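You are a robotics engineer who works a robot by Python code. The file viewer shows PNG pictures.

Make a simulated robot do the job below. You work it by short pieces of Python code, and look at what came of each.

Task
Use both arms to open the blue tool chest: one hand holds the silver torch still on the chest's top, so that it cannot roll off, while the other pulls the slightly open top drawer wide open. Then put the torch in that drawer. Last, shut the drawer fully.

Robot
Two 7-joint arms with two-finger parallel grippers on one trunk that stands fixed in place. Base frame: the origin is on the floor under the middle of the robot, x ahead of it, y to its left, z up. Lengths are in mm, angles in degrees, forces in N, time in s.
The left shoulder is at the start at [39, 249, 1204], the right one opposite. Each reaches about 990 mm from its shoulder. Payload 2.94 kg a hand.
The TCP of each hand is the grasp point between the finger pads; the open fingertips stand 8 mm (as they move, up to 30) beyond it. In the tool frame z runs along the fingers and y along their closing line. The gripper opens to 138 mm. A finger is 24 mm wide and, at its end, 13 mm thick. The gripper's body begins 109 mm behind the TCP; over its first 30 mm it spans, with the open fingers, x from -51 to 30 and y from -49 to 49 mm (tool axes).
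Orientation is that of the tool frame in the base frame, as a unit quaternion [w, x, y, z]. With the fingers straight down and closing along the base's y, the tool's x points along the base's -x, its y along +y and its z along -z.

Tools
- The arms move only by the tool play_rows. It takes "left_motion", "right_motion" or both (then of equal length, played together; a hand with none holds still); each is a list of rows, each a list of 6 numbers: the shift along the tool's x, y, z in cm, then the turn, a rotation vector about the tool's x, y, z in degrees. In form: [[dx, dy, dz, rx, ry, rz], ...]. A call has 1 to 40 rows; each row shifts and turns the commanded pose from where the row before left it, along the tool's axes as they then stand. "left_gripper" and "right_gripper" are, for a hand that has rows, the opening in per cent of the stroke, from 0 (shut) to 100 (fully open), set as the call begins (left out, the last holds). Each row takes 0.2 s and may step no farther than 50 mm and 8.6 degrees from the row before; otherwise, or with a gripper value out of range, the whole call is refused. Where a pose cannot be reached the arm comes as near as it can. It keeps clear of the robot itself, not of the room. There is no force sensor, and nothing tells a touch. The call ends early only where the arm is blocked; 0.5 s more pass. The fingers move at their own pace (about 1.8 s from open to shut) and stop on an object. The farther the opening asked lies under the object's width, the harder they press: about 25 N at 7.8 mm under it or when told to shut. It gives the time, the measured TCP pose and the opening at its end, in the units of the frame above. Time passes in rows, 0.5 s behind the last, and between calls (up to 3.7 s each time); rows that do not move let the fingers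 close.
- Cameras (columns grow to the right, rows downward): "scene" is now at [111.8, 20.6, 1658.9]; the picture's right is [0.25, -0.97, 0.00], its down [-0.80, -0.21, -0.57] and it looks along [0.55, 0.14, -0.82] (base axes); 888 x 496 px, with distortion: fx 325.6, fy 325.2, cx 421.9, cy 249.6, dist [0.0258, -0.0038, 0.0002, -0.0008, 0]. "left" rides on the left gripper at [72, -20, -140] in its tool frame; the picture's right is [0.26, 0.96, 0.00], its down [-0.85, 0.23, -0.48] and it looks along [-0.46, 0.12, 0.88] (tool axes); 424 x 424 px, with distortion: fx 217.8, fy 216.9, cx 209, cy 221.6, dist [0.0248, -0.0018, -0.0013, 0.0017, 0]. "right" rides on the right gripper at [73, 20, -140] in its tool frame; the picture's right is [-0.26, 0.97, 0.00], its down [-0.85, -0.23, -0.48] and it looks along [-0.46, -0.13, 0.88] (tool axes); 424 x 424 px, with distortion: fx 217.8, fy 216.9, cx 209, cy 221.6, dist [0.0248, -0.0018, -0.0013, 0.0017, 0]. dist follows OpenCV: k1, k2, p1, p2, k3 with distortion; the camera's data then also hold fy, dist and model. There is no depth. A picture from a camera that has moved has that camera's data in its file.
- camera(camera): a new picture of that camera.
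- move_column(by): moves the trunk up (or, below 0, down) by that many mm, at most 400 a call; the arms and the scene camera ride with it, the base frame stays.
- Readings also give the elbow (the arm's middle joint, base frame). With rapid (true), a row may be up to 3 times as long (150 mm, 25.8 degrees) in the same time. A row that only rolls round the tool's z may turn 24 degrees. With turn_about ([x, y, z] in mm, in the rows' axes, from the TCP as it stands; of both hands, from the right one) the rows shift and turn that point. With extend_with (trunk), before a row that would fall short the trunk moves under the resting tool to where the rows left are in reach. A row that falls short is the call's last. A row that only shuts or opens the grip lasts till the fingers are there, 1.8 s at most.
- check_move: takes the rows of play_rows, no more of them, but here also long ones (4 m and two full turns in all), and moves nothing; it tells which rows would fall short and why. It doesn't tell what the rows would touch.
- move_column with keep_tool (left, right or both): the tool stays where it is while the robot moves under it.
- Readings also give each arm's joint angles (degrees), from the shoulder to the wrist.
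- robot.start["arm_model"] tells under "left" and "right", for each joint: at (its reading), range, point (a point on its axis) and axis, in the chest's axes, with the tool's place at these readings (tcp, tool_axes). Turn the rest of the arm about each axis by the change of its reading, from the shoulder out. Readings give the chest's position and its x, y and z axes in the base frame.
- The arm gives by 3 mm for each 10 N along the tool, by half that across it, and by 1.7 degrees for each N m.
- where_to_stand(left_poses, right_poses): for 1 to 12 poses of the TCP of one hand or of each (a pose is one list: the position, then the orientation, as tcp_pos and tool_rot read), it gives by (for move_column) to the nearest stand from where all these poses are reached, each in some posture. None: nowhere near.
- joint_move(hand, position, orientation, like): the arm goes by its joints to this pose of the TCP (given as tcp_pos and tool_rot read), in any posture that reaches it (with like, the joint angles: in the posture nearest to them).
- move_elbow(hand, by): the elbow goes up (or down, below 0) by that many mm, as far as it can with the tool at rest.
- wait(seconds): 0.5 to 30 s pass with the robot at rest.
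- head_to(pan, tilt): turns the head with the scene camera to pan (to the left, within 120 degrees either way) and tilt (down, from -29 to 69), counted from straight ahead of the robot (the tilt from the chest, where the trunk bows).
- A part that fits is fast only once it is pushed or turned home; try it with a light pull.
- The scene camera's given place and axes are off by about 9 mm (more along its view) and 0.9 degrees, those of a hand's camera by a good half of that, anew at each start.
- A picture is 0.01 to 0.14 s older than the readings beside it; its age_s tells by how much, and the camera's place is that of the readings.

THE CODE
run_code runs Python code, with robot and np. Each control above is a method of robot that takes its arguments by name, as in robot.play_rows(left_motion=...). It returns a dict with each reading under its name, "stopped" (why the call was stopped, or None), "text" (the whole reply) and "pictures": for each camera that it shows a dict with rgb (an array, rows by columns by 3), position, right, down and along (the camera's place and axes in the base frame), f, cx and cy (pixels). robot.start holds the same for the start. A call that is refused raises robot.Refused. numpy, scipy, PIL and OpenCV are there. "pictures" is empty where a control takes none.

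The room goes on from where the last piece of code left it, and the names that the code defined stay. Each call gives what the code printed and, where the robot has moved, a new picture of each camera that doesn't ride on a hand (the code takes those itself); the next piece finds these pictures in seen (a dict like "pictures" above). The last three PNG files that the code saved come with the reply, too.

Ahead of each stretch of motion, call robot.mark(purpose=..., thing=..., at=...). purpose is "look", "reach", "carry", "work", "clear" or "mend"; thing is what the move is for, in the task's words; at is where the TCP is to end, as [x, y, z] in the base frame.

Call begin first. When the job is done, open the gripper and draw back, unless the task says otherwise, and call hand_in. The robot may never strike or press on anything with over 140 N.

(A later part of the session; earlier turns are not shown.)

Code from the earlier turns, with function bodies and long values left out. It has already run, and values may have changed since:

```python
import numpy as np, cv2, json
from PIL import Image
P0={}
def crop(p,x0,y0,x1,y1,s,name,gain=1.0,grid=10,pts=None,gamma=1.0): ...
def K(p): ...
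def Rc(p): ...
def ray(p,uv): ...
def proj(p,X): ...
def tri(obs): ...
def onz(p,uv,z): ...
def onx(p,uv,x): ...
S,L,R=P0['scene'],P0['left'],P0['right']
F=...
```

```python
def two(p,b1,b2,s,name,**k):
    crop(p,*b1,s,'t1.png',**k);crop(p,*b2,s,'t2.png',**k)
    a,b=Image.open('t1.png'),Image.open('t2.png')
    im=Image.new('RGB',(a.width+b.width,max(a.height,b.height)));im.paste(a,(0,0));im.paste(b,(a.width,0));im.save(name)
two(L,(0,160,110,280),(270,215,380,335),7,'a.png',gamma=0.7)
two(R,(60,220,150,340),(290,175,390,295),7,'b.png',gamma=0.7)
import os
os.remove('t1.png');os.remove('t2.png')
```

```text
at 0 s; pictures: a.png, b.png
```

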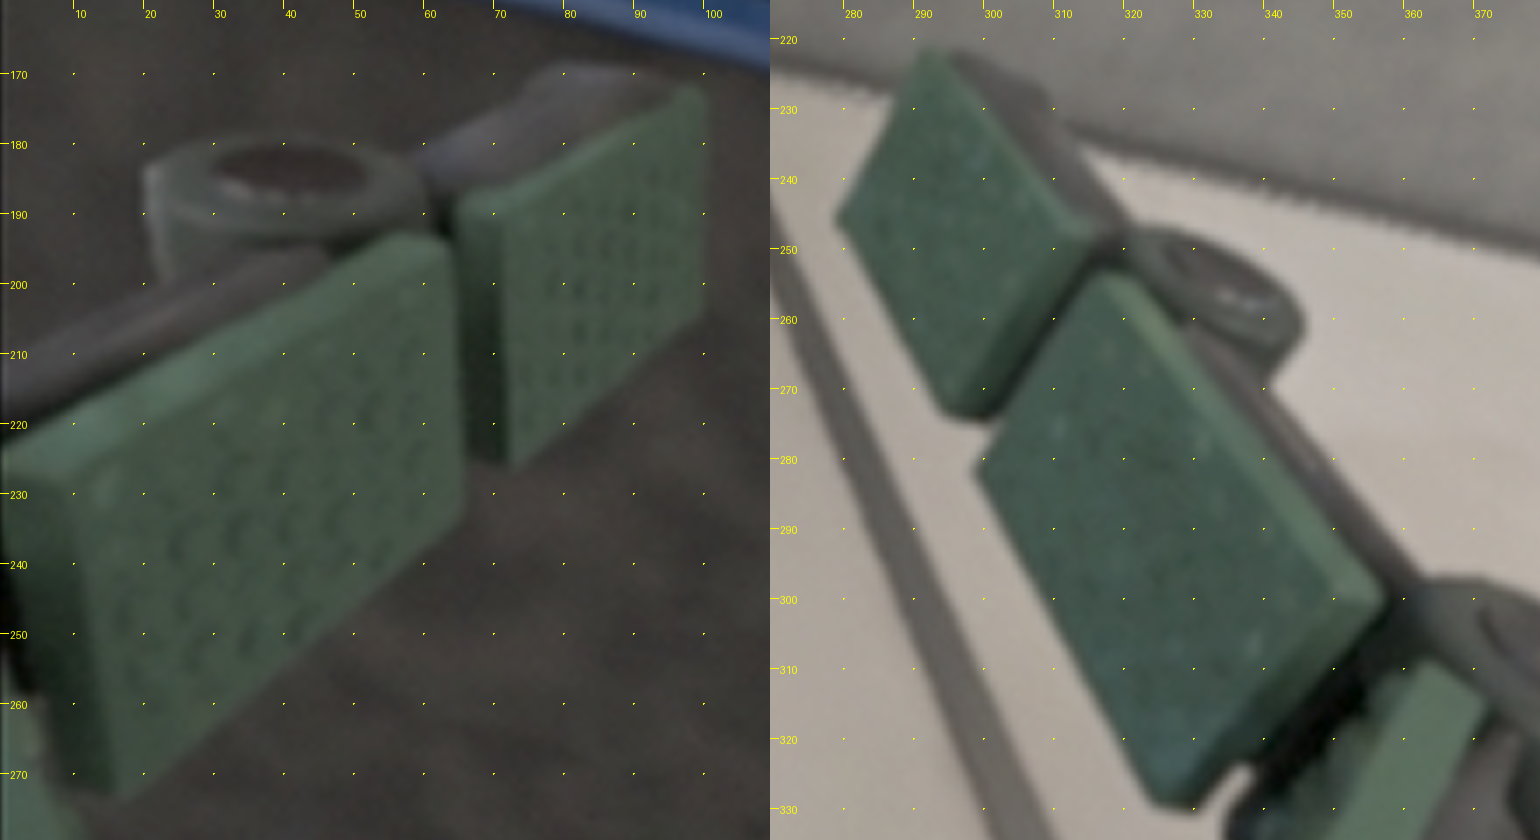

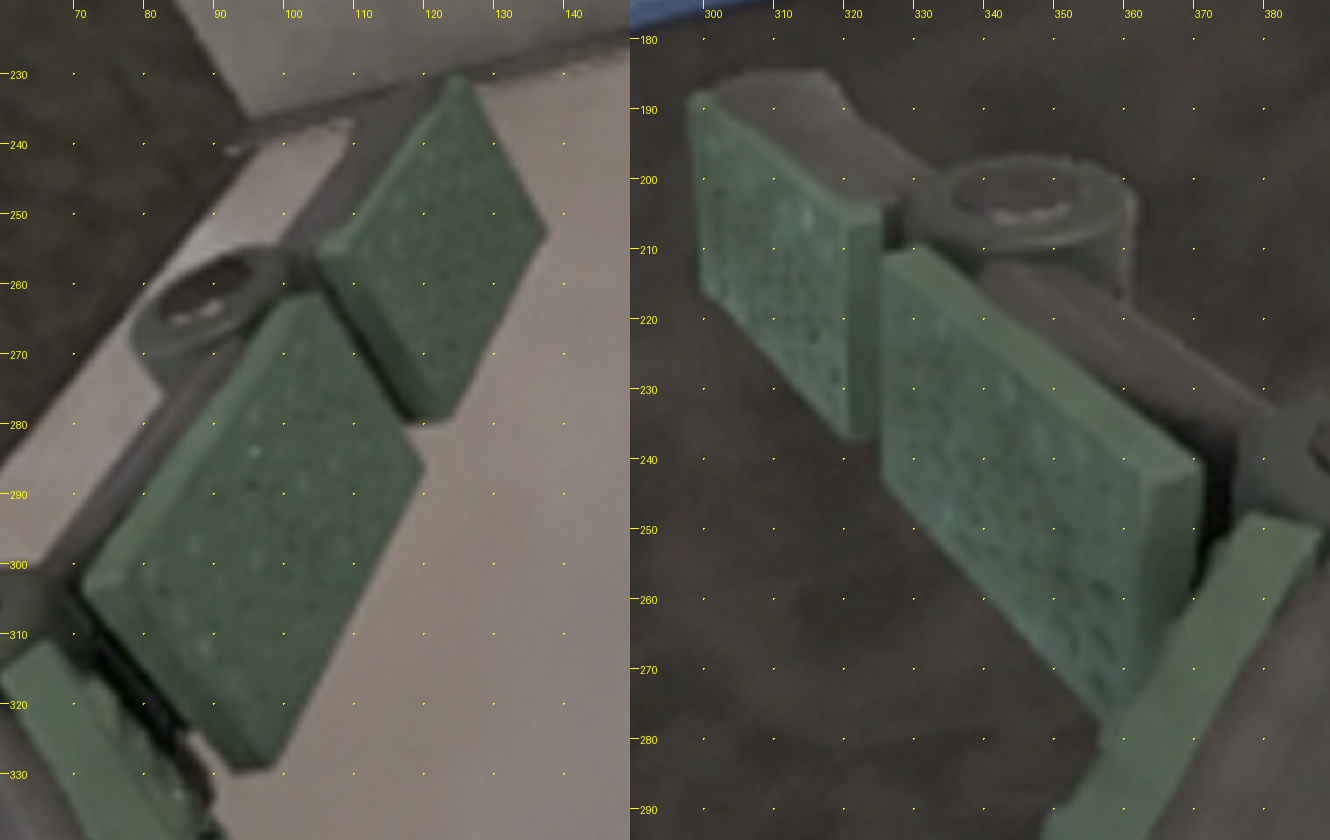

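```python
from scipy.spatial.transform import Rotation as Rot
from scipy.optimize import least_squares
def q2R(q): return Rot.from_quat([q[1],q[2],q[3],q[0]]).as_matrix()
def R2q(Rm):
    x,y,z,w=Rot.from_matrix(Rm).as_quat();return [w,x,y,z]
def corr(p,d):
    q=dict(p);R0=Rc(p)
    q['position']=np.array(p['position'])+R0@d[:3]
    R1=R0@Rot.from_rotvec(np.radians(d[3:])).as_matrix()
    q['right'],q['down'],q['along']=R1.T
    return q
st=robot.start
TL=(np.array(st['left_tcp_pos']),q2R(st['left_tool_rot']));TR=(np.array(st['right_tcp_pos']),q2R(st['right_tool_rot']))
names=dict(cx=580,cy=290,yaw=0,zt=965,W=670,D=435,hx=-85,hb=-52,hz=920,hW=576,dz=925,dxb=-38,dW=622,hl=15,
           pw=10.5,pz1=8,pz2=-17,pw2=12,pz3=-20,pz4=-55,zb=100,hz2=700,hz3=500,shut=35)
keys=list(names)
pad={'L':{-1:[(100.3,172.5),(100,205),(71.5,190),(72,226.3),(64,194.5),(66,233.5),(8.5,229),(16.5,274)],
          1:[(291,221.7),(278.7,245.7),(312,248),(294,273.3),(316,253),(298,281.7),(351,298.5),(324,329)]},
     'R':{-1:[(126,230.5),(138,252.7),(108.7,255),(124,279.3),(105,261.5),(120.3,286.5),(77,302),(98,329)],
          1:[(298,188.3),(299.5,216.3),(320.7,206),(320.3,237),(325.5,211),(325.7,243),(363.5,243),None]}}
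free=['button','lens','tail','orange1','yellow','lock']
def model(x):
    m=dict(zip(keys,x[18:18+len(keys)]))
    Rz=Rot.from_euler('z',m['yaw'],degrees=True).as_matrix()
    C=lambda a,b,z:np.array([m['cx'],m['cy'],0])+Rz@np.array([a,b,z])
    return m,C
def res(x,show=False):
    cams={'S':corr(S,x[0:6]),'L':corr(L,x[6:12]),'R':corr(R,x[12:18])}
    m,C=model(x);r=[]
    def add(c,X,uv,s=0.5,n=''):
        e=proj(cams[c],X)[0]-uv
        if show: print(n,c,e.round(1),end='; ')
        r.extend(e/s)
    W,D,zt=m['W']/2,m['D'],m['zt']
    pts={'top FL':C(0,W,zt),'top BL':C(D,W,zt),'top FR':C(0,-W,zt),
      'hdl FL':C(m['hx'],m['hW']/2,m['hz']),'hdl BL':C(m['hb'],m['hW']/2,m['hz']),
      'hdl FR':C(m['hx'],-m['hW']/2,m['hz']),'hdl BR':C(m['hb'],-m['hW']/2,m['hz']),
      'drw BL':C(m['dxb'],m['dW']/2,m['dz']),'drw BR':C(m['dxb'],-m['dW']/2,m['dz']),'drw FR':C(m['hb'],-m['dW']/2,m['dz'])}
    for i,k in enumerate(free): pts[k]=x[18+len(keys)+3*i:][:3]
    for k,X in pts.items():
        for p,uv in F[k]:
            add('S' if p is S else 'L' if p is L else 'R',X,uv,1.0 if k in('orange1','yellow','tail','lock') else 0.5,k)
    add('R',C(D,-W,zt),(228,342),n='BR')
    add('S',C(0,W,m['zb']),(327.5,325),1,n='botL');add('S',C(0,-W,m['zb']),(463.8,358.7),1,n='botR')
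    add('S',C(m['hx']+m['shut'],m['hW']/2,m['hz2']),(300.7,284.7),n='h2');add('S',C(m['hx']+m['shut'],-m['hW']/2,m['hz2']),(461,322.5),n='h2')
    add('S',C(m['hx']+m['shut'],m['hW']/2,m['hz3']),(313,302.7),n='h3');add('S',C(m['hx']+m['shut'],-m['hW']/2,m['hz3']),(457.7,337.3),n='h3')
    add('S',C(m['hx'],-m['hW']/2,m['hz']-m['hl']),(467,299),n='lip')
    add('L',C(m['hx']+m['shut'],m['hW']/2,m['hz3']),(220.5,143.2),5,n='h3');add('L',C(m['hx']+m['shut'],-m['hW']/2,m['hz3']),(70,99),5,n='h3')
    add('R',C(m['hx']+m['shut'],-m['hW']/2,m['hz3']),(201,140.5),5,n='h3');add('R',C(m['hx']+m['shut'],m['hW']/2,m['hz3']),(362.3,94),5,n='h3')
    def padpts(sg):
        return [np.array([sx*w,sg*68.95,z]) for w,z in[(m['pw'],m['pz1']),(m['pw'],m['pz2']),(m['pw2'],m['pz3']),(m['pw2'],m['pz4'])] for sx in(1,-1)]
    for c,T in(('L',TL),('R',TR)):
        for sg in(-1,1):
            for X,uv in zip(padpts(sg),pad[c][sg]):
                if uv: add(c,T[0]+T[1]@X,uv,1.0,'pad')
    pp=padpts(1);pm=padpts(-1)
    add('S',TL[0]+TL[1]@pp[1],(180,142.5),.7,'f');add('S',TL[0]+TL[1]@pp[0],(171.5,150.3),.7,'f')
    add('S',TR[0]+TR[1]@pp[0],(427.3,211.5),.7,'f');add('S',TR[0]+TR[1]@pm[0],(503.8,224),.7,'f')
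    r.append((m['pz1']-8)/1.5)
    r.extend(x[0:6]/[5,5,8,.55,.55,.55]);r.extend(x[6:12]/[3,3,4,.33,.33,.33]);r.extend(x[12:18]/[3,3,4,.33,.33,.33])
    return np.array(r)
x0=np.r_[np.zeros(18),list(names.values()),np.concatenate([tri(F[k])[0] for k in free])]
sol=least_squares(res,x0,loss='soft_l1',x_scale='jac')
x=sol.x;res(x,True);print()
print(x[:18].reshape(3,6).round(2));m,C=model(x)
cov=np.linalg.inv(sol.jac.T@sol.jac);sd=np.sqrt(np.diag(cov))
print({k:(round(v,1),round(s,1)) for (k,v),s in zip(m.items(),sd[18:])})
for i,k in enumerate(free): print(k,x[18+len(keys)+3*i:][:3].round(1))
```

```text
top FL S [0.1 0.6]; top FL L [-0.  -0.6]; top BL S [-0.3  0.2]; top BL L [0.3 0.1]; top FR S [ 0.1 -0. ]; top FR R [0.1 0.6]; hdl FL S [-0.2  0.1]; hdl FL L [-0.1  0.3]; hdl BL S [ 0.7 -0.6]; hdl BL L [-0.5  0.1]; hdl FR S [ 0.2 -0.1]; hdl FR R [-0.1 -0.2]; hdl BR S [0.3 0.5]; hdl BR R [-0.3  0.1]; drw BL S [ 0.1 -0.5]; drw BL L [0.7 0.2]; drw BR S [ 0.1 -0. ]; drw BR R [ 0.3 -0.6]; drw FR S [-0. -0.]; drw FR R [ 0.  -0.6]; button S [-0.1  0.3]; button L [-0.1  0.2]; lens S [-0.1  0.3]; lens L [-0.1  0.3]; tail S [ 0.1 -0.4]; tail L [ 0.1 -0.3]; orange1 L [ 0.1 -0.6]; orange1 R [0.1 0.5]; yellow L [ 0.1 -0.3]; yellow R [0.1 0.3]; lock S [ 0.3 -0.1]; lock R [ 0.2 -0.1]; BR R [0.1 0.3]; botL S [ 0.5 -0.3]; botR S [-0.8 -0.2]; h2 S [0.1 0.1]; h2 S [-0.1 -0.3]; h3 S [-0.1 -0.1]; h3 S [-0.3  0.2]; lip S [-0.1 -0. ]; h3 L [-0.5 -0. ]; h3 L [-0.5 -0.3]; h3 R [0.4 1.7]; h3 R [-0.   0.6]; pad L [-0.8 -0.5]; pad L [-1.5 -2.4]; pad L [-0.2 -0.1]; pad L [0.3 0. ]; pad L [-0.2  0.1]; pad L [-0.4 -1. ]; pad L [ 0.8 -0.3]; pad L [1.4 1.3]; pad L [ 1.1 -1.3]; pad L [ 0.6 -0.9]; pad L [-0.8 -1.2]; pad L [0.5 1. ]; pad L [0.1 0.4]; pad L [ 0.2 -0. ]; pad L [-1.2  0.7]; pad L [-0.3  1.9];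 pad R [-0.3 -0.5]; pad R [-0.8 -0.8]; pad R [0.3 0.1]; pad R [-0.3  0.2]; pad R [-0.2 -0.2]; pad R [ 0.1 -0.2]; pad R [0.1 0.5]; pad R [0.9 1.2]; pad R [ 0.9 -0.9]; pad R [ 1.5 -2.2]; pad R [-0.9  0.1]; pad R [0.5 0.1]; pad R [-0.4 -0.2]; pad R [ 0.1 -0.1]; pad R [-1.7  0.5]; f S [-0.3 -0.2]; f S [ 0.  -0.2]; f S [-0.  -1.4]; f S [-0.4  0.5]; 
[[ 0.53 -3.33  2.17 -0.43 -0.4   0.65]
 [ 5.82  1.64  8.04 -0.05  0.44  0.1 ]
 [-2.8  -3.61 -8.93  0.33  0.29 -0.03]]
{'cx': (np.float64(578.4), np.float64(2.1)), 'cy': (np.float64(300.2), np.float64(1.2)), 'yaw': (np.float64(0.0), np.float64(0.1)), 'zt': (np.float64(965.2), np.float64(4.2)), 'W': (np.float64(678.8), np.float64(3.8)), 'D': (np.float64(451.5), np.float64(4.3)), 'hx': (np.float64(-87.0), np.float64(1.8)), 'hb': (np.float64(-53.2), np.float64(1.8)), 'hz': (np.float64(924.2), np.float64(3.7)), 'hW': (np.float64(583.4), np.float64(2.6)), 'dz': (np.float64(929.4), np.float64(3.8)), 'dxb': (np.float64(-40.6), np.float64(1.8)), 'dW': (np.float64(630.8), np.float64(2.9)), 'hl': (np.float64(23.2), np.float64(3.4)), 'pw': (np.float64(11.3), np.float64(0.2)), 'pz1': (np.float64(8.0), np.float64(1.4)), 'pz2': (np.float64(-25.6), np.float64(1.6)), 'pw2': (np.float64(11.3), np.float64(0.2)), 'pz3': (np.float64(-32.3), np.float64(1.6)), 'pz4': (np.float64(-65.5), np.float64(1.6)), 'zb': (np.float64(111.6), np.float64(15.2)), 'hz2': (np.float64(620.6), np.float64(5.9)), 'hz3': (np.float64(470.5), np.float64(7.1)), 'shut': (np.float64(50.3), np.float64(2.1))}
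button [858.2 420.6 990.7]
lens [783.7 435.1 980.2]
tail [941.4 413.9 973.6]
orange1 [584.  280.5 811.1]
yellow [582.  503.6 805.5]
lock [571.7  10.6 946.4]
at 0 s; pictures: none, as the robot has not moved
```

```python
CAL={'scene':x[0:6].copy(),'left':x[6:12].copy(),'right':x[12:18].copy()}
Sc,Lc,Rcm=corr(S,CAL['scene']),corr(L,CAL['left']),corr(R,CAL['right'])
RD=q2R([0,0,1,0])
def ori(yaw=0,tilt=0,roll=0):
    # yaw about base z, tilt fingers toward +x (after yaw), roll about tool z
    return Rot.from_euler('z',yaw,degrees=True).as_matrix()@Rot.from_euler('y',-tilt,degrees=True).as_matrix()@RD@Rot.from_euler('z',roll,degrees=True).as_matrix()
def pose(p,Rm): return [float(v) for v in p]+[float(v) for v in R2q(Rm)]
print(ori(0,30).round(2))
for t in (0,10,20,25,30,35,40):
    r=robot.where_to_stand(left_poses=[pose([868,424,985],ori(-7.6,t))])
    print(t,r['text'])
for yw in (90,-90):
  for y in (80,150,220,300):
    r=robot.where_to_stand(right_poses=[pose([xx,y,925],ori(yw,0)) for xx in (515,350,230)])
    print(yw,y,r['text'])
# body outline
for nm,uv in [('base front',(165,72)),('col',(170,45)),('col2',(165,30)),('col3',(160,8))]:
    print(nm,[onz(Rcm,uv,z) for z in (0,200,400,600,800,900)])
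for uv in [(420,384),(350,400),(500,400),(580,480),(280,440)]:
    print(uv,[onz(Sc,uv,z) for z in (1300,1200,1100)])
```

```text
[[-0.87  0.    0.5 ]
 [ 0.    1.    0.  ]
 [-0.5   0.   -0.87]]
0 by: None
10 by: None
20 by: None
25 by: None
30 by: -300.0
35 by: -200.0
40 by: -200.0
90 80 by: 100.0
90 150 by: 0.0
90 220 by: -100.0
90 300 by: -100.0
-90 80 by: 100.0
-90 150 by: 0.0
-90 220 by: -100.0
-90 300 by: -100.0
base front [array([ 227.3, -107.3,    0. ]), array([256.9, -82.2, 200. ]), array([286.5, -57.1, 400. ]), array([316.1, -32. , 600. ]), array([345.6,  -6.9, 800. ]), array([360.4,   5.7, 900. ])]
col [array([132.8, -45.5,   0. ]), array([176.3, -29.5, 200. ]), array([219.7, -13.5, 400. ]), array([263.2,   2.6, 600. ]), array([306.7,  18.6, 800. ]), array([328.4,  26.6, 900. ])]
col2 [array([ 74.8, -49.5,   0. ]), array([126.8, -32.9, 200. ]), array([178.8, -16.3, 400. ]), array([2.308e+02, 4.000e-01, 6.000e+02]), array([282.8,  17. , 800. ]), array([308.8,  25.3, 900. ])]
col3 [array([ -1.9, -44.6,   0. ]), array([ 61.3, -28.7, 200. ]), array([124.6, -12.8, 400. ]), array([187.9,   3.1, 600. ]), array([251.2,  19. , 800. ]), array([282.8,  26.9, 900. ])]
(420, 384) [array([ 186.6,   45.6, 1300. ]), array([ 206.4,   52.5, 1200. ]), array([ 226.1,   59.3, 1100. ])]
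(350, 400) [array([ 154.8,  110.5, 1300. ]), array([ 165.6,  135.4, 1200. ]), array([ 176.5,  160.3, 1100. ])]
(500, 400) [array([ 192. ,  -36.2, 1300. ]), array([ 213.2,  -52.2, 1200. ]), array([ 234.4,  -68.2, 1100. ])]
(580, 480) [array([ 145. , -111.9, 1300. ]), array([ 153.1, -148.9, 1200. ]), array([ 161.2, -185.9, 1100. ])]
(280, 440) [array([ 106.4,  162. , 1300. ]), array([ 103.8,  201.2, 1200. ]), array([ 101.2,  240.4, 1100. ])]
at 0 s; pictures: scene
```

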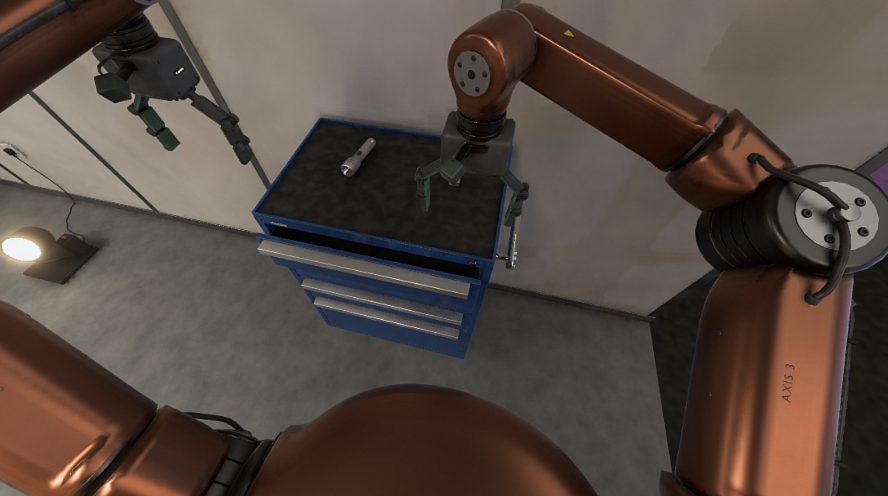

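```python
AM=robot.start['arm_model']
def chestT(rd):
    return np.array(rd['chest position']),np.array(rd['chest axes']).T
def fk(hand,q,rd=None):
    a=AM[hand];Rm=np.eye(3);t=np.zeros(3);pts=[];axs=[]
    for i in range(7):
        p=np.array(a['point'][i]);ax=np.array(a['axis'][i]);ax=ax/np.linalg.norm(ax)
        pts.append(Rm@p+t);axs.append(Rm@ax)
        Ri=Rot.from_rotvec(ax*np.radians(q[i]-a['at'][i])).as_matrix()
        t=t+Rm@(p-Ri@p);Rm=Rm@Ri
    tcp=Rm@np.array(a['tcp'])+t;Rt=Rm@np.array(a['tool_axes']).T
    cp,cR=chestT(rd or robot.start)
    return cp+cR@tcp,cR@Rt,[cp+cR@p for p in pts]
for h in('left','right'):
    t,Rt,pts=fk(h,AM[h]['at']);print(t.round(1),Rt.round(2),np.array(pts).round(0))
def row(pa,Ra,pb,Rb):
    return [float(v) for v in np.r_[Ra.T@(np.array(pb)-pa)/10,np.degrees(Rot.from_matrix(Ra.T@Rb).as_rotvec())]]
def rows_via(T,ps):
    out=[];p,Rm=T
    for pb,Rb in ps: out.append(row(p,Rm,pb,Rb));p,Rm=np.array(pb,float),Rb
    return out
for t in (25,30,35,40,45,50):
    Rg=ori(-7.6,t);g=np.array([868,424,985.])
    r=robot.check_move(left_motion=rows_via(TL,[(g-100*Rg[:,2],Rg),(g,Rg)]))
    print(t,r['text'])
for yw in (90,-90):
  for y in (100,200):
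    Rg=ori(yw,0)
    r=robot.check_move(right_motion=rows_via(TR,[([515,y,1020],Rg),([515,y,925],Rg),([350,y,925],Rg),([280,y,925],Rg),([230,y,925],Rg),([190,y,925],Rg)]))
    print(yw,y,r['text'])
```

```text
[ 482.4  515.6 1279.3] [[-1. -0.  0.]
 [-0.  1.  0.]
 [-0.  0. -1.]] [[  44.  176. 1203.]
 [  38.  250. 1205.]
 [  57.  330. 1281.]
 [ 133.  508. 1460.]
 [ 241.  506. 1499.]
 [ 482.  516. 1536.]
 [ 482.  516. 1481.]]
[ 506.6   45.4 1215.9] [[-1.  0. -0.]
 [ 0.  1.  0.]
 [ 0.  0. -1.]] [[  44. -174. 1203.]
 [  66. -239. 1232.]
 [ 166. -260. 1278.]
 [ 405. -277. 1388.]
 [ 474. -192. 1423.]
 [ 507.   45. 1473.]
 [ 507.   45. 1418.]]
25 left hand would fall short: row 1, 2 (row 1: joint 1, 2 at its end (1 is at the shoulder); short by 136.0 mm and 9.0 degrees; another posture of the arm reaches the last pose; with extend_with the robot looks for a place from which the rows are in reach)
30 left hand would fall short: row 1, 2 (row 1: joint 1, 2 at its end (1 is at the shoulder); short by 98.0 mm and 7.0 degrees; another posture of the arm reaches the last pose; with extend_with the robot looks for a place from which the rows are in reach)
35 left hand would fall short: row 1, 2 (row 1: joint 1, 2 at its end (1 is at the shoulder); short by 60.0 mm and 5.0 degrees; another posture of the arm reaches the last pose; with extend_with the robot looks for a place from which the rows are in reach)
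40 left hand would fall short: row 1, 2 (row 1: joint 1, 2 at its end (1 is at the shoulder); short by 24.0 mm and 2.0 degrees; another posture of the arm reaches the last pose; with extend_with the robot looks for a place from which the rows are in reach)
45 left hand would fall short: row 2 (row 2: joint 1, 2 at its end (1 is at the shoulder); short by 100.0 mm and 0.0 degrees; another posture of the arm reaches the last pose; with extend_with the robot looks for a place from which the rows are in reach)
50 left hand would fall short: row 2 (row 2: joint 1, 2 at its end (1 is at the shoulder); short by 90.0 mm and 0.0 degrees; another posture of the arm reaches the last pose; with extend_with the robot looks for a place from which the rows are in reach)
90 100 right hand would fall short: row 1, 2, 3, 5, 6 (row 1: joint 7 at its end (1 is at the shoulder); short by 57.0 mm and 25.0 degrees; the last pose is in reach with the trunk moved by 150.0 mm; with extend_with the robot looks for a place from which the rows are in reach)
90 200 right hand would fall short: row 1, 2, 3 (row 1: joint 7 at its end (1 is at the shoulder); short by 72.0 mm and 27.0 degrees; the last pose is in reach with the trunk moved by 50.0 mm; with extend_with the robot looks for a place from which the rows are in reach)
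-90 100 right hand would fall short: row 5, 6 (row 5: the arm would meet the robot's body; short by 4.0 mm and 0.0 degrees; the last pose is in reach with the trunk moved by 150.0 mm; with extend_with the robot looks for a place from which the rows are in reach)
-90 200 every row is in reach
at 0 s; pictures: scene
```

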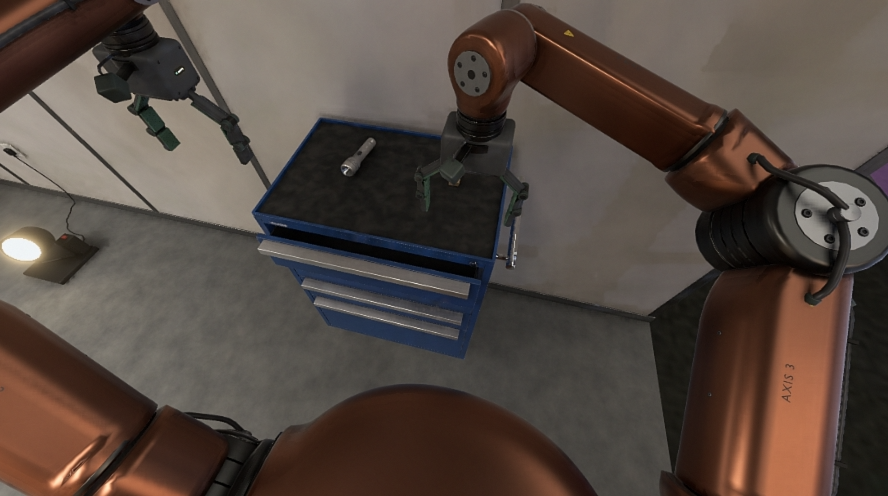

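```python
def ik(hand,p,Rm,q0,rd=None,w=0.02):
    rg=np.array(AM[hand]['range'])
    def f(q):
        t,Rt,_=fk(hand,q,rd)
        return np.r_[t-p,200*Rot.from_matrix(Rt@Rm.T).as_rotvec(),w*(q-q0)]
    s=least_squares(f,np.clip(q0,rg[:,0]+1.1,rg[:,1]-1.1),bounds=(rg[:,0]+1,rg[:,1]-1))
    return s.x,np.linalg.norm(s.fun[:6])
rng=np.random.default_rng(0)
rgL=np.array(AM['left']['range']);qL0=np.array(AM['left']['at'])
for t in (30,35,40):
    Rg=ori(-7.6,t);g=np.array([868,424,985.])
    sols=[]
    for i in range(40):
        q0=rng.uniform(rgL[:,0],rgL[:,1]) if i else qL0
        q,e=ik('left',g,Rg,q0)
        if e<2: sols.append(q)
    sols.sort(key=lambda q:np.abs(q-qL0).max())
    print('tilt',t)
    for q in sols[:14]: print(q.round(0),'elbow',fk('left',q)[2][3].round(0),'margin',np.minimum(q-rgL[:,0],rgL[:,1]-q).min().round(0))
```

```text
tilt 30
[ 71.  48. -45.  53.  68. -68.   8.] elbow [ 385.  436. 1164.] margin 47.0
[ 70.  47. -41.  53.  64. -70.   7.] elbow [ 386.  431. 1155.] margin 45.0
[ 67.  39. -22.  50.  48. -77.   1.] elbow [ 395.  401. 1125.] margin 38.0
[ 79.  53. -67.  54.  83. -59.  11.] elbow [ 382.  448. 1208.] margin 52.0
[ 67.  32.  -6.  47.  34. -81.  -6.] elbow [ 405.  367. 1112.] margin 34.0
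[ 70.  25.  11.  43.  18. -83. -13.] elbow [ 416.  331. 1114.] margin 32.0
[ 87.  55. -87.  55.  97. -52.  11.] elbow [ 384.  444. 1247.] margin 53.0
[106.  23. 146.  54.  84.  52. 114.] elbow [ 436.  270. 1290.] margin 1.0
[106.  23. 146.  54.  84.  52. 114.] elbow [ 436.  270. 1290.] margin 1.0
[106.  22. 145.  54.  85.  52. 114.] elbow [ 436.  269. 1289.] margin 2.0
[105.  22. 144.  54.  86.  53. 114.] elbow [ 437.  266. 1286.] margin 3.0
[102.  18. 135.  54.  95.  58. 114.] elbow [ 440.  253. 1265.] margin 12.0
[ 87.  12.  96.  52. 128.  75. 123.] elbow [ 439.  252. 1172.] margin 35.0
[ 100.   49. -146.   37.   -7.   42.  149.] elbow [ 399.  407. 1287.] margin 1.0
tilt 35
[ 62.  36. -12.  57.  40. -77.  -0.] elbow [ 384.  399. 1089.] margin 38.0
[ 77.  58. -69.  62.  81. -52.  16.] elbow [ 364.  473. 1207.] margin 60.0
[ 63.  30.   1.  55.  30. -80.  -7.] elbow [ 394.  367. 1080.] margin 35.0
[ 64.  25.  11.  53.  20. -82. -12.] elbow [ 402.  341. 1080.] margin 33.0
[ 66.  22.  18.  51.  13. -82. -16.] elbow [ 409.  321. 1084.] margin 33.0
[ 89.  59. -94.  63.  97. -42.  16.] elbow [ 369.  463. 1260.] margin 53.0
[ 90.  59. -96.  63.  98. -41.  16.] elbow [ 370.  461. 1265.] margin 51.0
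[ 69.  18.  30.  49.   3. -82. -22.] elbow [ 417.  296. 1095.] margin 33.0
[ 70.  17.  33.  48.  -0. -82. -23.] elbow [ 419.  289. 1099.] margin 33.0
[  96.   58. -108.   62.  108.  -36.   14.] elbow [ 376.  447. 1289.] margin 39.0
[  97.   57. -111.   62.  111.  -35.   13.] elbow [ 377.  443. 1294.] margin 36.0
[107.  20. 146.  62.  96.  49. 103.] elbow [ 436.  250. 1294.] margin 1.0
[107.  20. 146.  62.  96.  49. 103.] elbow [ 436.  250. 1294.] margin 1.0
[107.  19. 145.  62.  97.  50. 103.] elbow [ 437.  247. 1291.] margin 2.0
tilt 40
[ 61.  51. -38.  66.  60. -61.  13.] elbow [ 352.  470. 1124.] margin 54.0
[ 60.  50. -35.  66.  57. -63.  12.] elbow [ 353.  465. 1115.] margin 52.0
[ 66.  57. -52.  68.  68. -54.  18.] elbow [ 349.  485. 1159.] margin 61.0
[ 58.  45. -24.  65.  50. -67.   8.] elbow [ 358.  445. 1092.] margin 48.0
[ 57.  41. -17.  64.  45. -70.   5.] elbow [ 363.  429. 1078.] margin 45.0
[ 57.  40. -15.  64.  44. -71.   4.] elbow [ 364.  424. 1074.] margin 44.0
[ 57.  38. -12.  63.  41. -73.   2.] elbow [ 367.  415. 1069.] margin 42.0
[ 57.  38. -12.  63.  41. -73.   2.] elbow [ 367.  414. 1069.] margin 42.0
[ 73.  60. -66.  68.  75. -47.  21.] elbow [ 349.  491. 1194.] margin 66.0
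[ 62.  21.  19.  58.  15. -80. -16.] elbow [ 396.  323. 1056.] margin 35.0
[  93.   62. -106.   69.   97.  -30.   23.] elbow [ 361.  470. 1282.] margin 41.0
[ 72.  11.  49.  53. -11. -79. -32.] elbow [ 421.  255. 1096.] margin 34.0
[107.  17. 146.  68. 107.  48.  94.] elbow [ 437.  234. 1292.] margin 1.0
[107.  17. 146.  68. 107.  48.  94.] elbow [ 437.  234. 1292.] margin 1.0
at 0 s; pictures: none, as the robot has not moved
```

```python
for t in (20,25,28):
    Rg=ori(-7.6,t);g=np.array([858,425,992.]);pre=g-110*Rg[:,2]
    print('tilt',t,pre.round(0))
    for seed in ([80,58,-72,55,85,-55,14],[95,58,-105,55,108,-45,14]):
        qg,e=ik('left',g,Rg,np.array(seed,float));qp,e2=ik('left',pre,Rg,qg)
        print(' grasp',qg.round(0),round(e,1),fk('left',qg)[2][3].round(0),' pre',qp.round(0),fk('left',qp)[2][3].round(0))
        if t==25:
            for s in np.linspace(0,1,7):
                tt,Rt,pts=fk('left',qL0+(qp-qL0)*s);print('    ',tt.round(0),Rt[:,2].round(2),pts[3].round(0))
            q=qp
            for p in ([700,420,1060],[480,420,1050],[480,420,835],[480,330,835]):
                q,e=ik('left',np.array(p,float),Rg,q);print('   ->',p,q.round(0),round(e,1),fk('left',q)[2][3].round(0))
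```

```text
tilt 20 [ 821.  430. 1095.]
 grasp [ 86.  44. -71.  33.  91. -71.  -1.] 0.0 [ 416.  382. 1228.]  pre [ 91.  57. -70.  53.  91. -79.   9.] [ 379.  444. 1280.]
 grasp [ 93.  44. -95.  31. 113. -65.  -3.] 0.0 [ 419.  370. 1254.]  pre [103.  57. -98.  52. 111. -69.   6.] [ 375.  429. 1331.]
tilt 25 [ 812.  431. 1092.]
 grasp [ 83.  52. -72.  50.  89. -64.   8.] 0.0 [ 391.  433. 1226.]  pre [ 88.  64. -71.  66.  90. -72.  15.] [ 351.  484. 1277.]
     [ 482.  516. 1279.] [ 0.  0. -1.] [ 133.  508. 1460.]
     [ 466.  629. 1265.] [ 0.19 -0.06 -0.98] [  87.  559. 1412.]
     [ 478.  694. 1199.] [ 0.3  -0.13 -0.94] [  83.  596. 1344.]
     [ 533.  698. 1117.] [ 0.34 -0.2  -0.92] [ 123.  611. 1280.]
     [ 623.  642. 1058.] [ 0.34 -0.22 -0.91] [ 195.  597. 1241.]
     [ 723.  546. 1046.] [ 0.35 -0.18 -0.92] [ 279.  553. 1240.]
     [ 812.  431. 1092.] [ 0.42 -0.06 -0.91] [ 351.  484. 1277.]
   -> [700, 420, 1060] [ 81.  82. -71. 100.  87. -66.  31.] 0.0 [ 257.  562. 1285.]
   -> [480, 420, 1050] [ 78. 115. -75. 141.  86. -56.  43.] 0.0 [  59.  600. 1341.]
   -> [480, 420, 835] [ 49.  99. -85. 133.  39. -38.  66.] 0.0 [ 131.  613. 1261.]
   -> [480, 330, 835] [ 51.  89. -83. 138.  34. -53.  76.] 0.0 [ 179.  604. 1217.]
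 grasp [  95.   52. -101.   48.  112.  -54.    5.] 0.0 [ 396.  416. 1276.]  pre [ 105.   64. -103.   66.  110.  -59.   12.] [ 347.  463. 1345.]
     [ 482.  516. 1279.] [ 0.  0. -1.] [ 133.  508. 1460.]
     [ 466.  629. 1252.] [ 0.2  -0.11 -0.97] [  83.  560. 1411.]
     [ 484.  684. 1170.] [ 0.31 -0.23 -0.92] [  83.  598. 1342.]
     [ 550.  667. 1078.] [ 0.35 -0.31 -0.88] [ 132.  609. 1283.]
     [ 642.  595. 1021.] [ 0.33 -0.34 -0.88] [ 211.  589. 1258.]
     [ 733.  504. 1022.] [ 0.33 -0.25 -0.91] [ 293.  538. 1281.]
     [ 812.  431. 1092.] [ 0.42 -0.06 -0.91] [ 347.  463. 1345.]
   -> [700, 420, 1060] [ 107.   82. -107.  100.   96.  -53.   31.] 0.0 [ 255.  540. 1357.]
   -> [480, 420, 1050] [ 108.  115. -105.  141.   83.  -59.   42.] 0.0 [  59.  604. 1328.]
   -> [480, 420, 835] [  73.   99. -112.  132.   34.  -34.   73.] 0.0 [ 147.  606. 1285.]
   -> [480, 330, 835] [  73.   89. -109.  138.   29.  -47.   85.] 0.0 [ 203.  592. 1259.]
tilt 28 [ 807.  432. 1089.]
 grasp [ 82.  55. -72.  56.  87. -60.  11.] 0.0 [ 380.  452. 1224.]  pre [ 86.  67. -70.  73.  89. -68.  18.] [ 335.  502. 1275.]
 grasp [  95.   55. -102.   55.  110.  -49.    9.] 0.0 [ 386.  433. 1283.]  pre [ 105.   67. -104.   72.  108.  -54.   16.] [ 331.  479. 1349.]
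at 0 s; pictures: none, as the robot has not moved
```

```python
LOG=[]
def upd(r):
    global cur
    cur=r;LOG.append(r)
    print('t',r.get('time_s'),'stopped',r['stopped'])
    for h in('left','right'):
        if h+'_tcp_pos' in r: print(h,r[h+'_tcp_pos'],r[h+'_tool_rot'],r[h+'_grip_width'],r.get(h+'_joint angles'),r.get(h+'_elbow'))
    print('chest',r.get('chest position'))
def T(h): return np.array(cur[h+'_tcp_pos'],float),q2R(cur[h+'_tool_rot'])
def cam(c):
    p=robot.camera(camera=c)['pictures'][c];return corr(p,CAL[c]),p
def save(p,name,s=2,gamma=0.8):
    a=((p['rgb']/255.)**gamma*255).astype(np.uint8)
    im=Image.fromarray(a);im.resize((int(im.width*s),int(im.height*s)),Image.LANCZOS).save(name)
RgL=ori(-7.6,25);g=np.array([860,425,992.]);pre=g-125*RgL[:,2]
qp,_=ik('left',pre,RgL,np.array([88,64,-71,66,90,-72,15.]))
robot.mark(purpose='reach',thing='silver torch',at=[float(v) for v in pre.round(0)])
r=robot.joint_move(hand='left',position=[float(v) for v in pre],orientation=[float(v) for v in R2q(RgL)],like=[float(v) for v in qp])
print(r['text']);upd(r)
L1,L1raw=cam('left');save(L1,'a.png')
```

```text
time_s: 5.3
left_tcp_pos: [808.0, 431.8, 1104.9]
left_tool_rot: [0.217, 0.064, 0.974, -0.015]
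left_grip_width: 137.9
left_joint angles: [87.0, 64.4, -66.8, 67.6, 88.4, -74.5, 15.3]
left_elbow: [350.4, 489.1, 1276.5]
right_tcp_pos: [508.5, 45.3, 1215.8]
right_tool_rot: [-0.001, 0.0, 1.0, 0.001]
right_grip_width: 137.8
right_joint angles: [114.6, 35.6, -72.5, 74.2, -67.8, 102.0, -113.7]
right_elbow: [408.7, -277.1, 1388.7]
trunk travel left (down, up): [-375.0, 359.0]
chest position: [24.4, 1.4, 1205.0]
chest axes: [[0.9975, -0.0001, -0.0702], [0.0001, 1.0, -0.0005], [0.0702, 0.0005, 0.9975]]
head pan, tilt: [14.7, 55.4]
t 5.3 stopped None
left [808.0, 431.8, 1104.9] [0.217, 0.064, 0.974, -0.015] 137.9 [87.0, 64.4, -66.8, 67.6, 88.4, -74.5, 15.3] [350.4, 489.1, 1276.5]
right [508.5, 45.3, 1215.8] [-0.001, 0.0, 1.0, 0.001] 137.8 [114.6, 35.6, -72.5, 74.2, -67.8, 102.0, -113.7] [408.7, -277.1, 1388.7]
chest [24.4, 1.4, 1205.0]
at 5 s; pictures: scene, a.png
```

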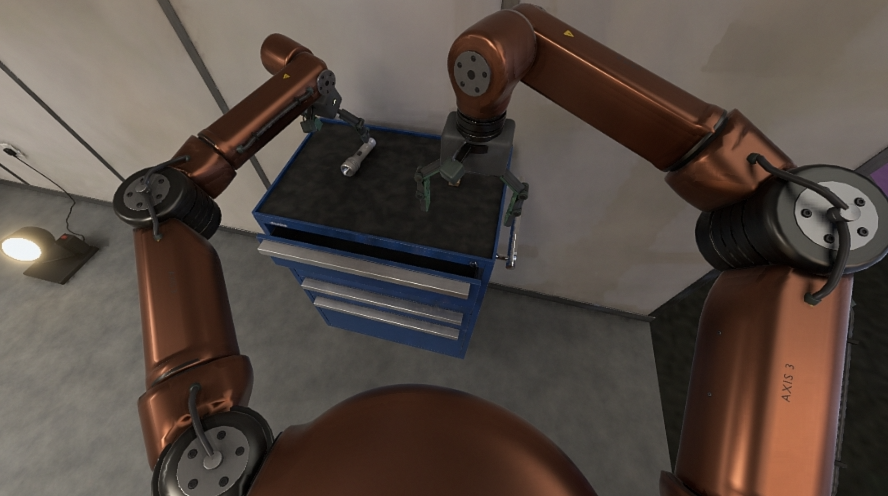

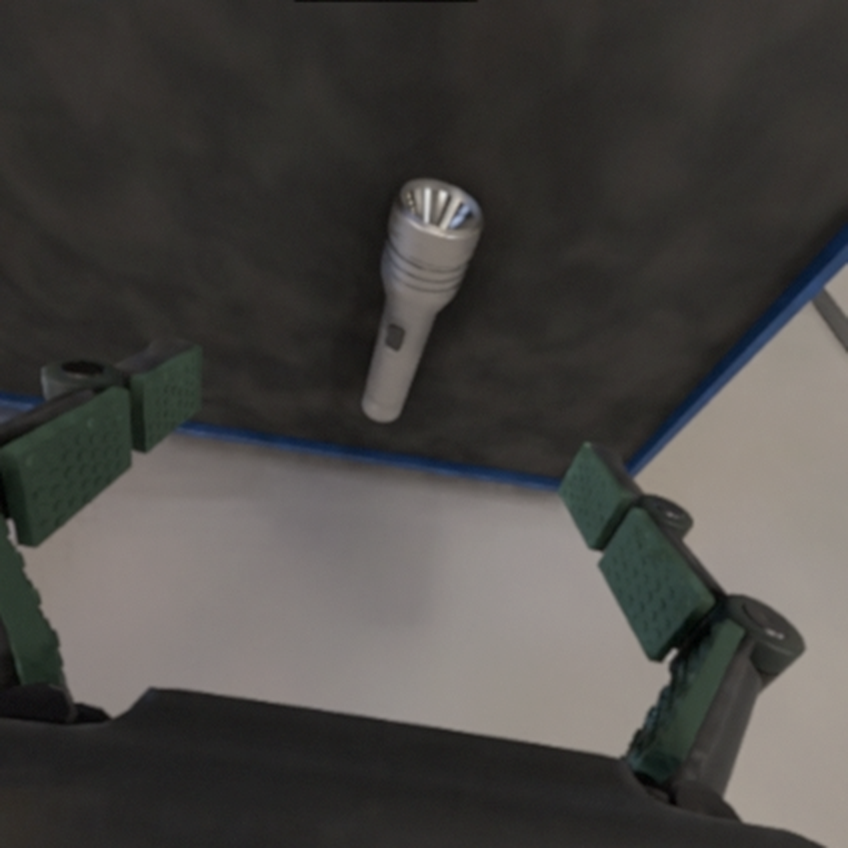

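```python
crop(L1,165,80,255,220,9,'a.png',gamma=0.8)
crop(L1,80,100,424,260,4,'b.png',gamma=0.7,grid=20)
print(proj(L1,[[858.2,420.6,990.7],[783.7,435.1,980.2],[941.4,413.9,973.6],C(m['D'],m['W']/2,m['zt'])]))
```

```text
[[198.58295592 166.25741235]
 [221.31017642  98.35403349]
 [191.745566   201.35213882]
 [307.52873256 247.07848778]]
at 5 s; pictures: a.png, b.png
```

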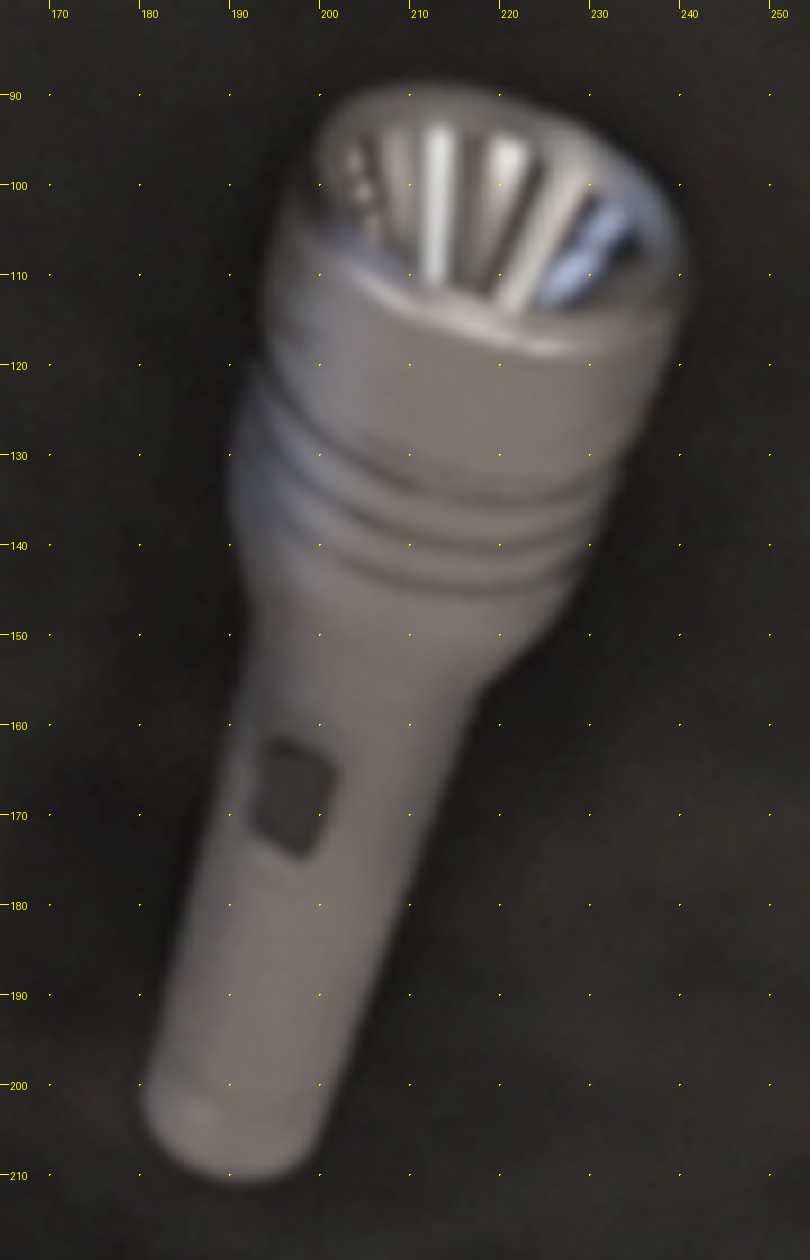

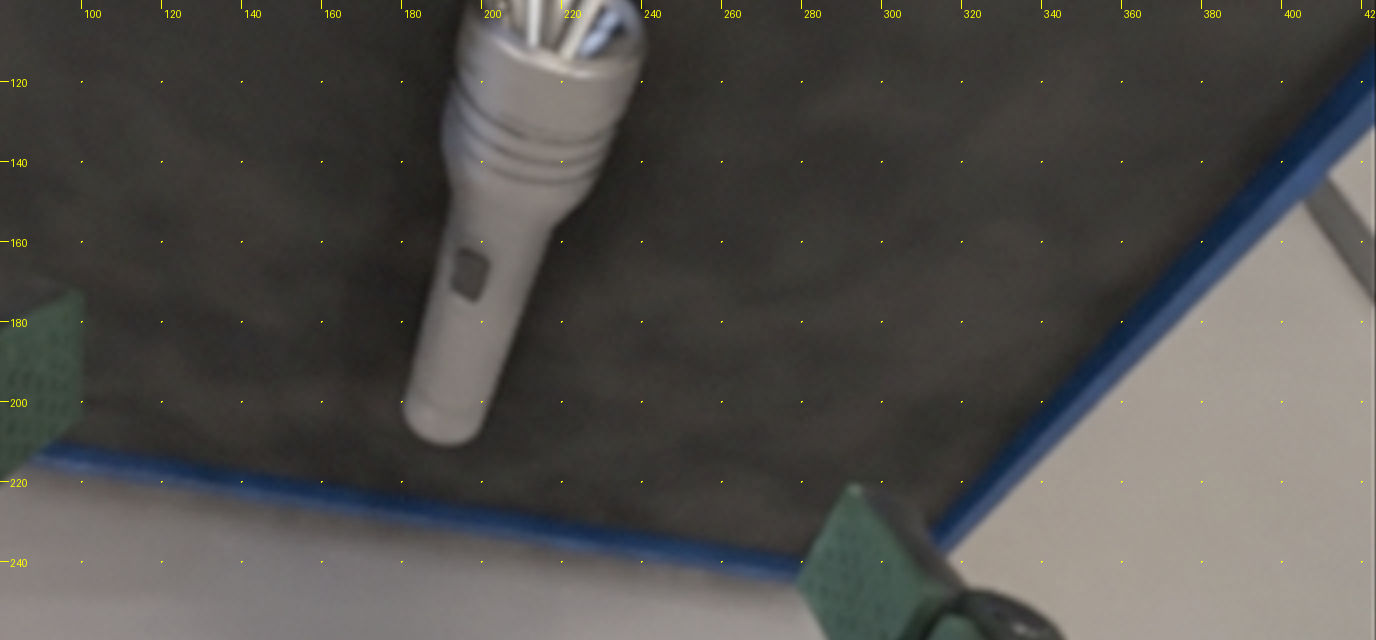

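```python
def linres(p,A,B,uv):
    # distance in px of uv from the projected 3D line AB
    o,d=ray(p,uv);n=np.cross(np.array(A)-o,np.array(B)-o);n/=np.linalg.norm(n)
    return (n@d)*p['f']/max(0.3,(d@p['along']))
extra=[]
def ex1(x,show=False):
    c=corr(L1raw,x[6:12]);m,C=model(x);r=[]
    pts={k:x[18+len(keys)+3*i:][:3] for i,k in enumerate(free)}
    for k,uv,s in(('button',(197,168),.6),('lens',(219.5,103.3),1),('tail',(190.5,202),1.2)):
        r.extend((proj(c,pts[k])[0]-uv)/s)
    W,D,zt=m['W']/2,m['D'],m['zt']
    for uv in((100,217.5),(200,233),(280,245)): r.append(linres(c,C(D,W,zt),C(D,-W,zt),uv)/.7)
    for uv in((424,130),(360,194.5),(316,238.5)): r.append(linres(c,C(D,W,zt),C(0,W,zt),uv)/.7)
    if show: print(np.round(r,1))
    return np.array(r)
extra=[ex1]
def refit(x):
    sol=least_squares(lambda x:np.concatenate([res(x)]+[e(x) for e in extra]),x,loss='soft_l1',x_scale='jac')
    x=sol.x;m,C=model(x);sd=np.sqrt(np.diag(np.linalg.inv(sol.jac.T@sol.jac)))
    print(x[:18].reshape(3,6).round(2))
    print({k:(round(float(v),1),round(float(s),1)) for (k,v),s in zip(m.items(),sd[18:])})
    for i,k in enumerate(free): print(k,x[18+len(keys)+3*i:][:3].round(1),sd[18+len(keys)+3*i:][:3].round(1))
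    for e in extra:e(x,True)
    CAL.update(scene=x[0:6].copy(),left=x[6:12].copy(),right=x[12:18].copy())
    return x,m,C
x,m,C=refit(x)
L1=corr(L1raw,CAL['left'])
lens=x[18+len(keys)+3:][:3];tail=x[18+len(keys)+6:][:3]
ax=(tail-lens)/np.linalg.norm(tail-lens);print('axis',ax,np.degrees(np.arctan2(ax[1],ax[0])),np.linalg.norm(tail-lens))
def dist_axis(p,uv):
    o,d=ray(p,uv);n=np.cross(d,ax);n/=np.linalg.norm(n)
    s=np.linalg.lstsq(np.c_[d,-ax],lens-o,rcond=None)[0]
    return round(float((o-lens)@n),1),round(float(s[1]),1)
for uv in [(193.7,112),(239,116),(190,132),(228.5,144),(191,158),(216,161),(186.8,176),(210,179),(181,198),(202,200)]: print(uv,dist_axis(L1,uv))
```

```text
[[ -0.25  -2.39   0.59  -0.18  -0.31   0.66]
 [  6.35   2.26   6.11  -0.25   0.24   0.1 ]
 [ -2.82  -3.13 -10.82   0.1    0.31  -0.02]]
{'cx': (578.8, 1.7), 'cy': (299.6, 0.9), 'yaw': (-0.0, 0.1), 'zt': (970.8, 2.8), 'W': (676.9, 2.6), 'D': (452.8, 2.7), 'hx': (-86.1, 1.5), 'hb': (-52.4, 1.5), 'hz': (927.9, 3.4), 'hW': (582.4, 2.0), 'dz': (933.1, 3.5), 'dxb': (-39.8, 1.7), 'dW': (629.7, 2.4), 'hl': (23.2, 3.4), 'pw': (11.3, 0.2), 'pz1': (5.7, 2.1), 'pz2': (-27.9, 2.2), 'pw2': (11.4, 0.2), 'pz3': (-34.5, 2.2), 'pz4': (-67.7, 2.2), 'zb': (125.9, 11.7), 'hz2': (624.7, 5.3), 'hz3': (475.8, 6.2), 'shut': (51.8, 2.0)}
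button [858.1 419.2 996.1] [2.8 0.8 3.6]
lens [786.8 434.3 983.7] [2.2 0.9 3.8]
tail [940.  412.2 979.5] [6.6 1.6 5.9]
orange1 [585.4 279.7 814.9] [2.8 2.1 5.8]
yellow [583.7 502.5 808.8] [2.8 3.1 6.2]
lock [572.4  10.5 950.2] [ 5.7  2.1 12.1]
[ 0.2 -0.   0.3 -0.5  0.1  0.3 -0.5 -0.8 -0.4  0.4  0.2 -0.7]
axis [ 0.98939411 -0.14267342 -0.02726875] -8.205647762303345 154.79685237918918
(193.7, 112) (22.3, 15.7)
(239, 116) (-21.5, 4.6)
(190, 132) (21.9, 38.2)
(228.5, 144) (-21.8, 37.2)
(191, 158) (14.6, 72.4)
(216, 161) (-15.2, 65.0)
(186.8, 176) (14.7, 103.2)
(210, 179) (-15.7, 95.7)
(181, 198) (15.6, 150.2)
(202, 200) (-15.1, 140.7)
at 5 s; pictures: none, as the robot has not moved
```

```python
from scipy.spatial.transform import Slerp
from scipy.interpolate import PchipInterpolator
def path(T0,wps,vmax=35,wmax=7.0,nmin=3,blend=0,n=None):
    """smooth rows through waypoints; returns rows and poses"""
    Ps=[np.array(T0[0],float)]+[np.array(w[0],float) for w in wps];Rs=[T0[1]]+[w[1] for w in wps]
    # dense polyline, parameterised by cost
    seg=[max(np.linalg.norm(Ps[i+1]-Ps[i])/vmax,np.degrees(Rot.from_matrix(Rs[i].T@Rs[i+1]).magnitude())/wmax,1e-3) for i in range(len(wps))]
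    u=np.r_[0,np.cumsum(seg)];tot=u[-1]
    sl=Slerp(u,Rot.from_matrix(np.array(Rs)))
    def pos(s):
        s=np.clip(s,0,tot);return np.array([np.interp(s,u,np.array(Ps)[:,k]) for k in range(3)])
    def spos(s):
        b=min(blend,s,tot-s)
        if b<=0: return pos(s)
        return np.mean([pos(s+d) for d in np.linspace(-b,b,15)],axis=0)
    N=n or max(nmin,int(np.ceil(tot+1.6)))
    v=np.minimum(1,np.minimum(np.arange(1,N+1),np.arange(N,0,-1))/2.6)
    ss=np.cumsum(v)/v.sum()*tot
    ps=[(spos(s),sl(min(s,tot)).as_matrix()) for s in ss]
    return rows_via(T0,ps),ps
def go(h,wps,grip=None,pad=0,check=True,**k):
    rows,ps=path(T(h),wps,**k)
    rows+= [[0.]*6]*pad
    if check:
        c=robot.check_move(**{h+'_motion':rows})
        if 'every row is in reach' not in c['text']:
            print('NOT PLAYED',c['text']);return None
    a={h+'_motion':rows}
    if grip is not None:a[h+'_gripper']=float(grip)
    r=robot.play_rows(**a);print(len(rows),'rows');upd(r);return r
fl=lambda v:[float(round(a,1)) for a in v]
RgL=ori(-8.2,25);gL=np.array([859.6,423.8,998.5])
robot.mark(purpose='reach',thing='silver torch',at=fl(gL))
r=go('left',[(gL,RgL)],grip=45,vmax=22)
L2,L2raw=cam('left');save(L2,'a.png')
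crop(seen['scene'] if False else cam('scene')[0],300,70,410,200,8,'b.png',gamma=0.7)
```

```text
7 rows
t 7.3 stopped None
left [859.4, 422.3, 998.0] [0.214, 0.069, 0.974, -0.014] 61.7 [81.9, 51.6, -67.1, 50.0, 85.4, -66.7, 7.5] [391.8, 430.5, 1218.9]
right [508.4, 45.3, 1216.0] [-0.001, 0.0, 1.0, 0.001] 137.8 [114.7, 35.6, -72.5, 74.2, -67.8, 102.0, -113.7] [408.7, -277.1, 1388.7]
chest [24.3, 1.3, 1205.0]
at 7 s; pictures: scene, a.png, b.png
```

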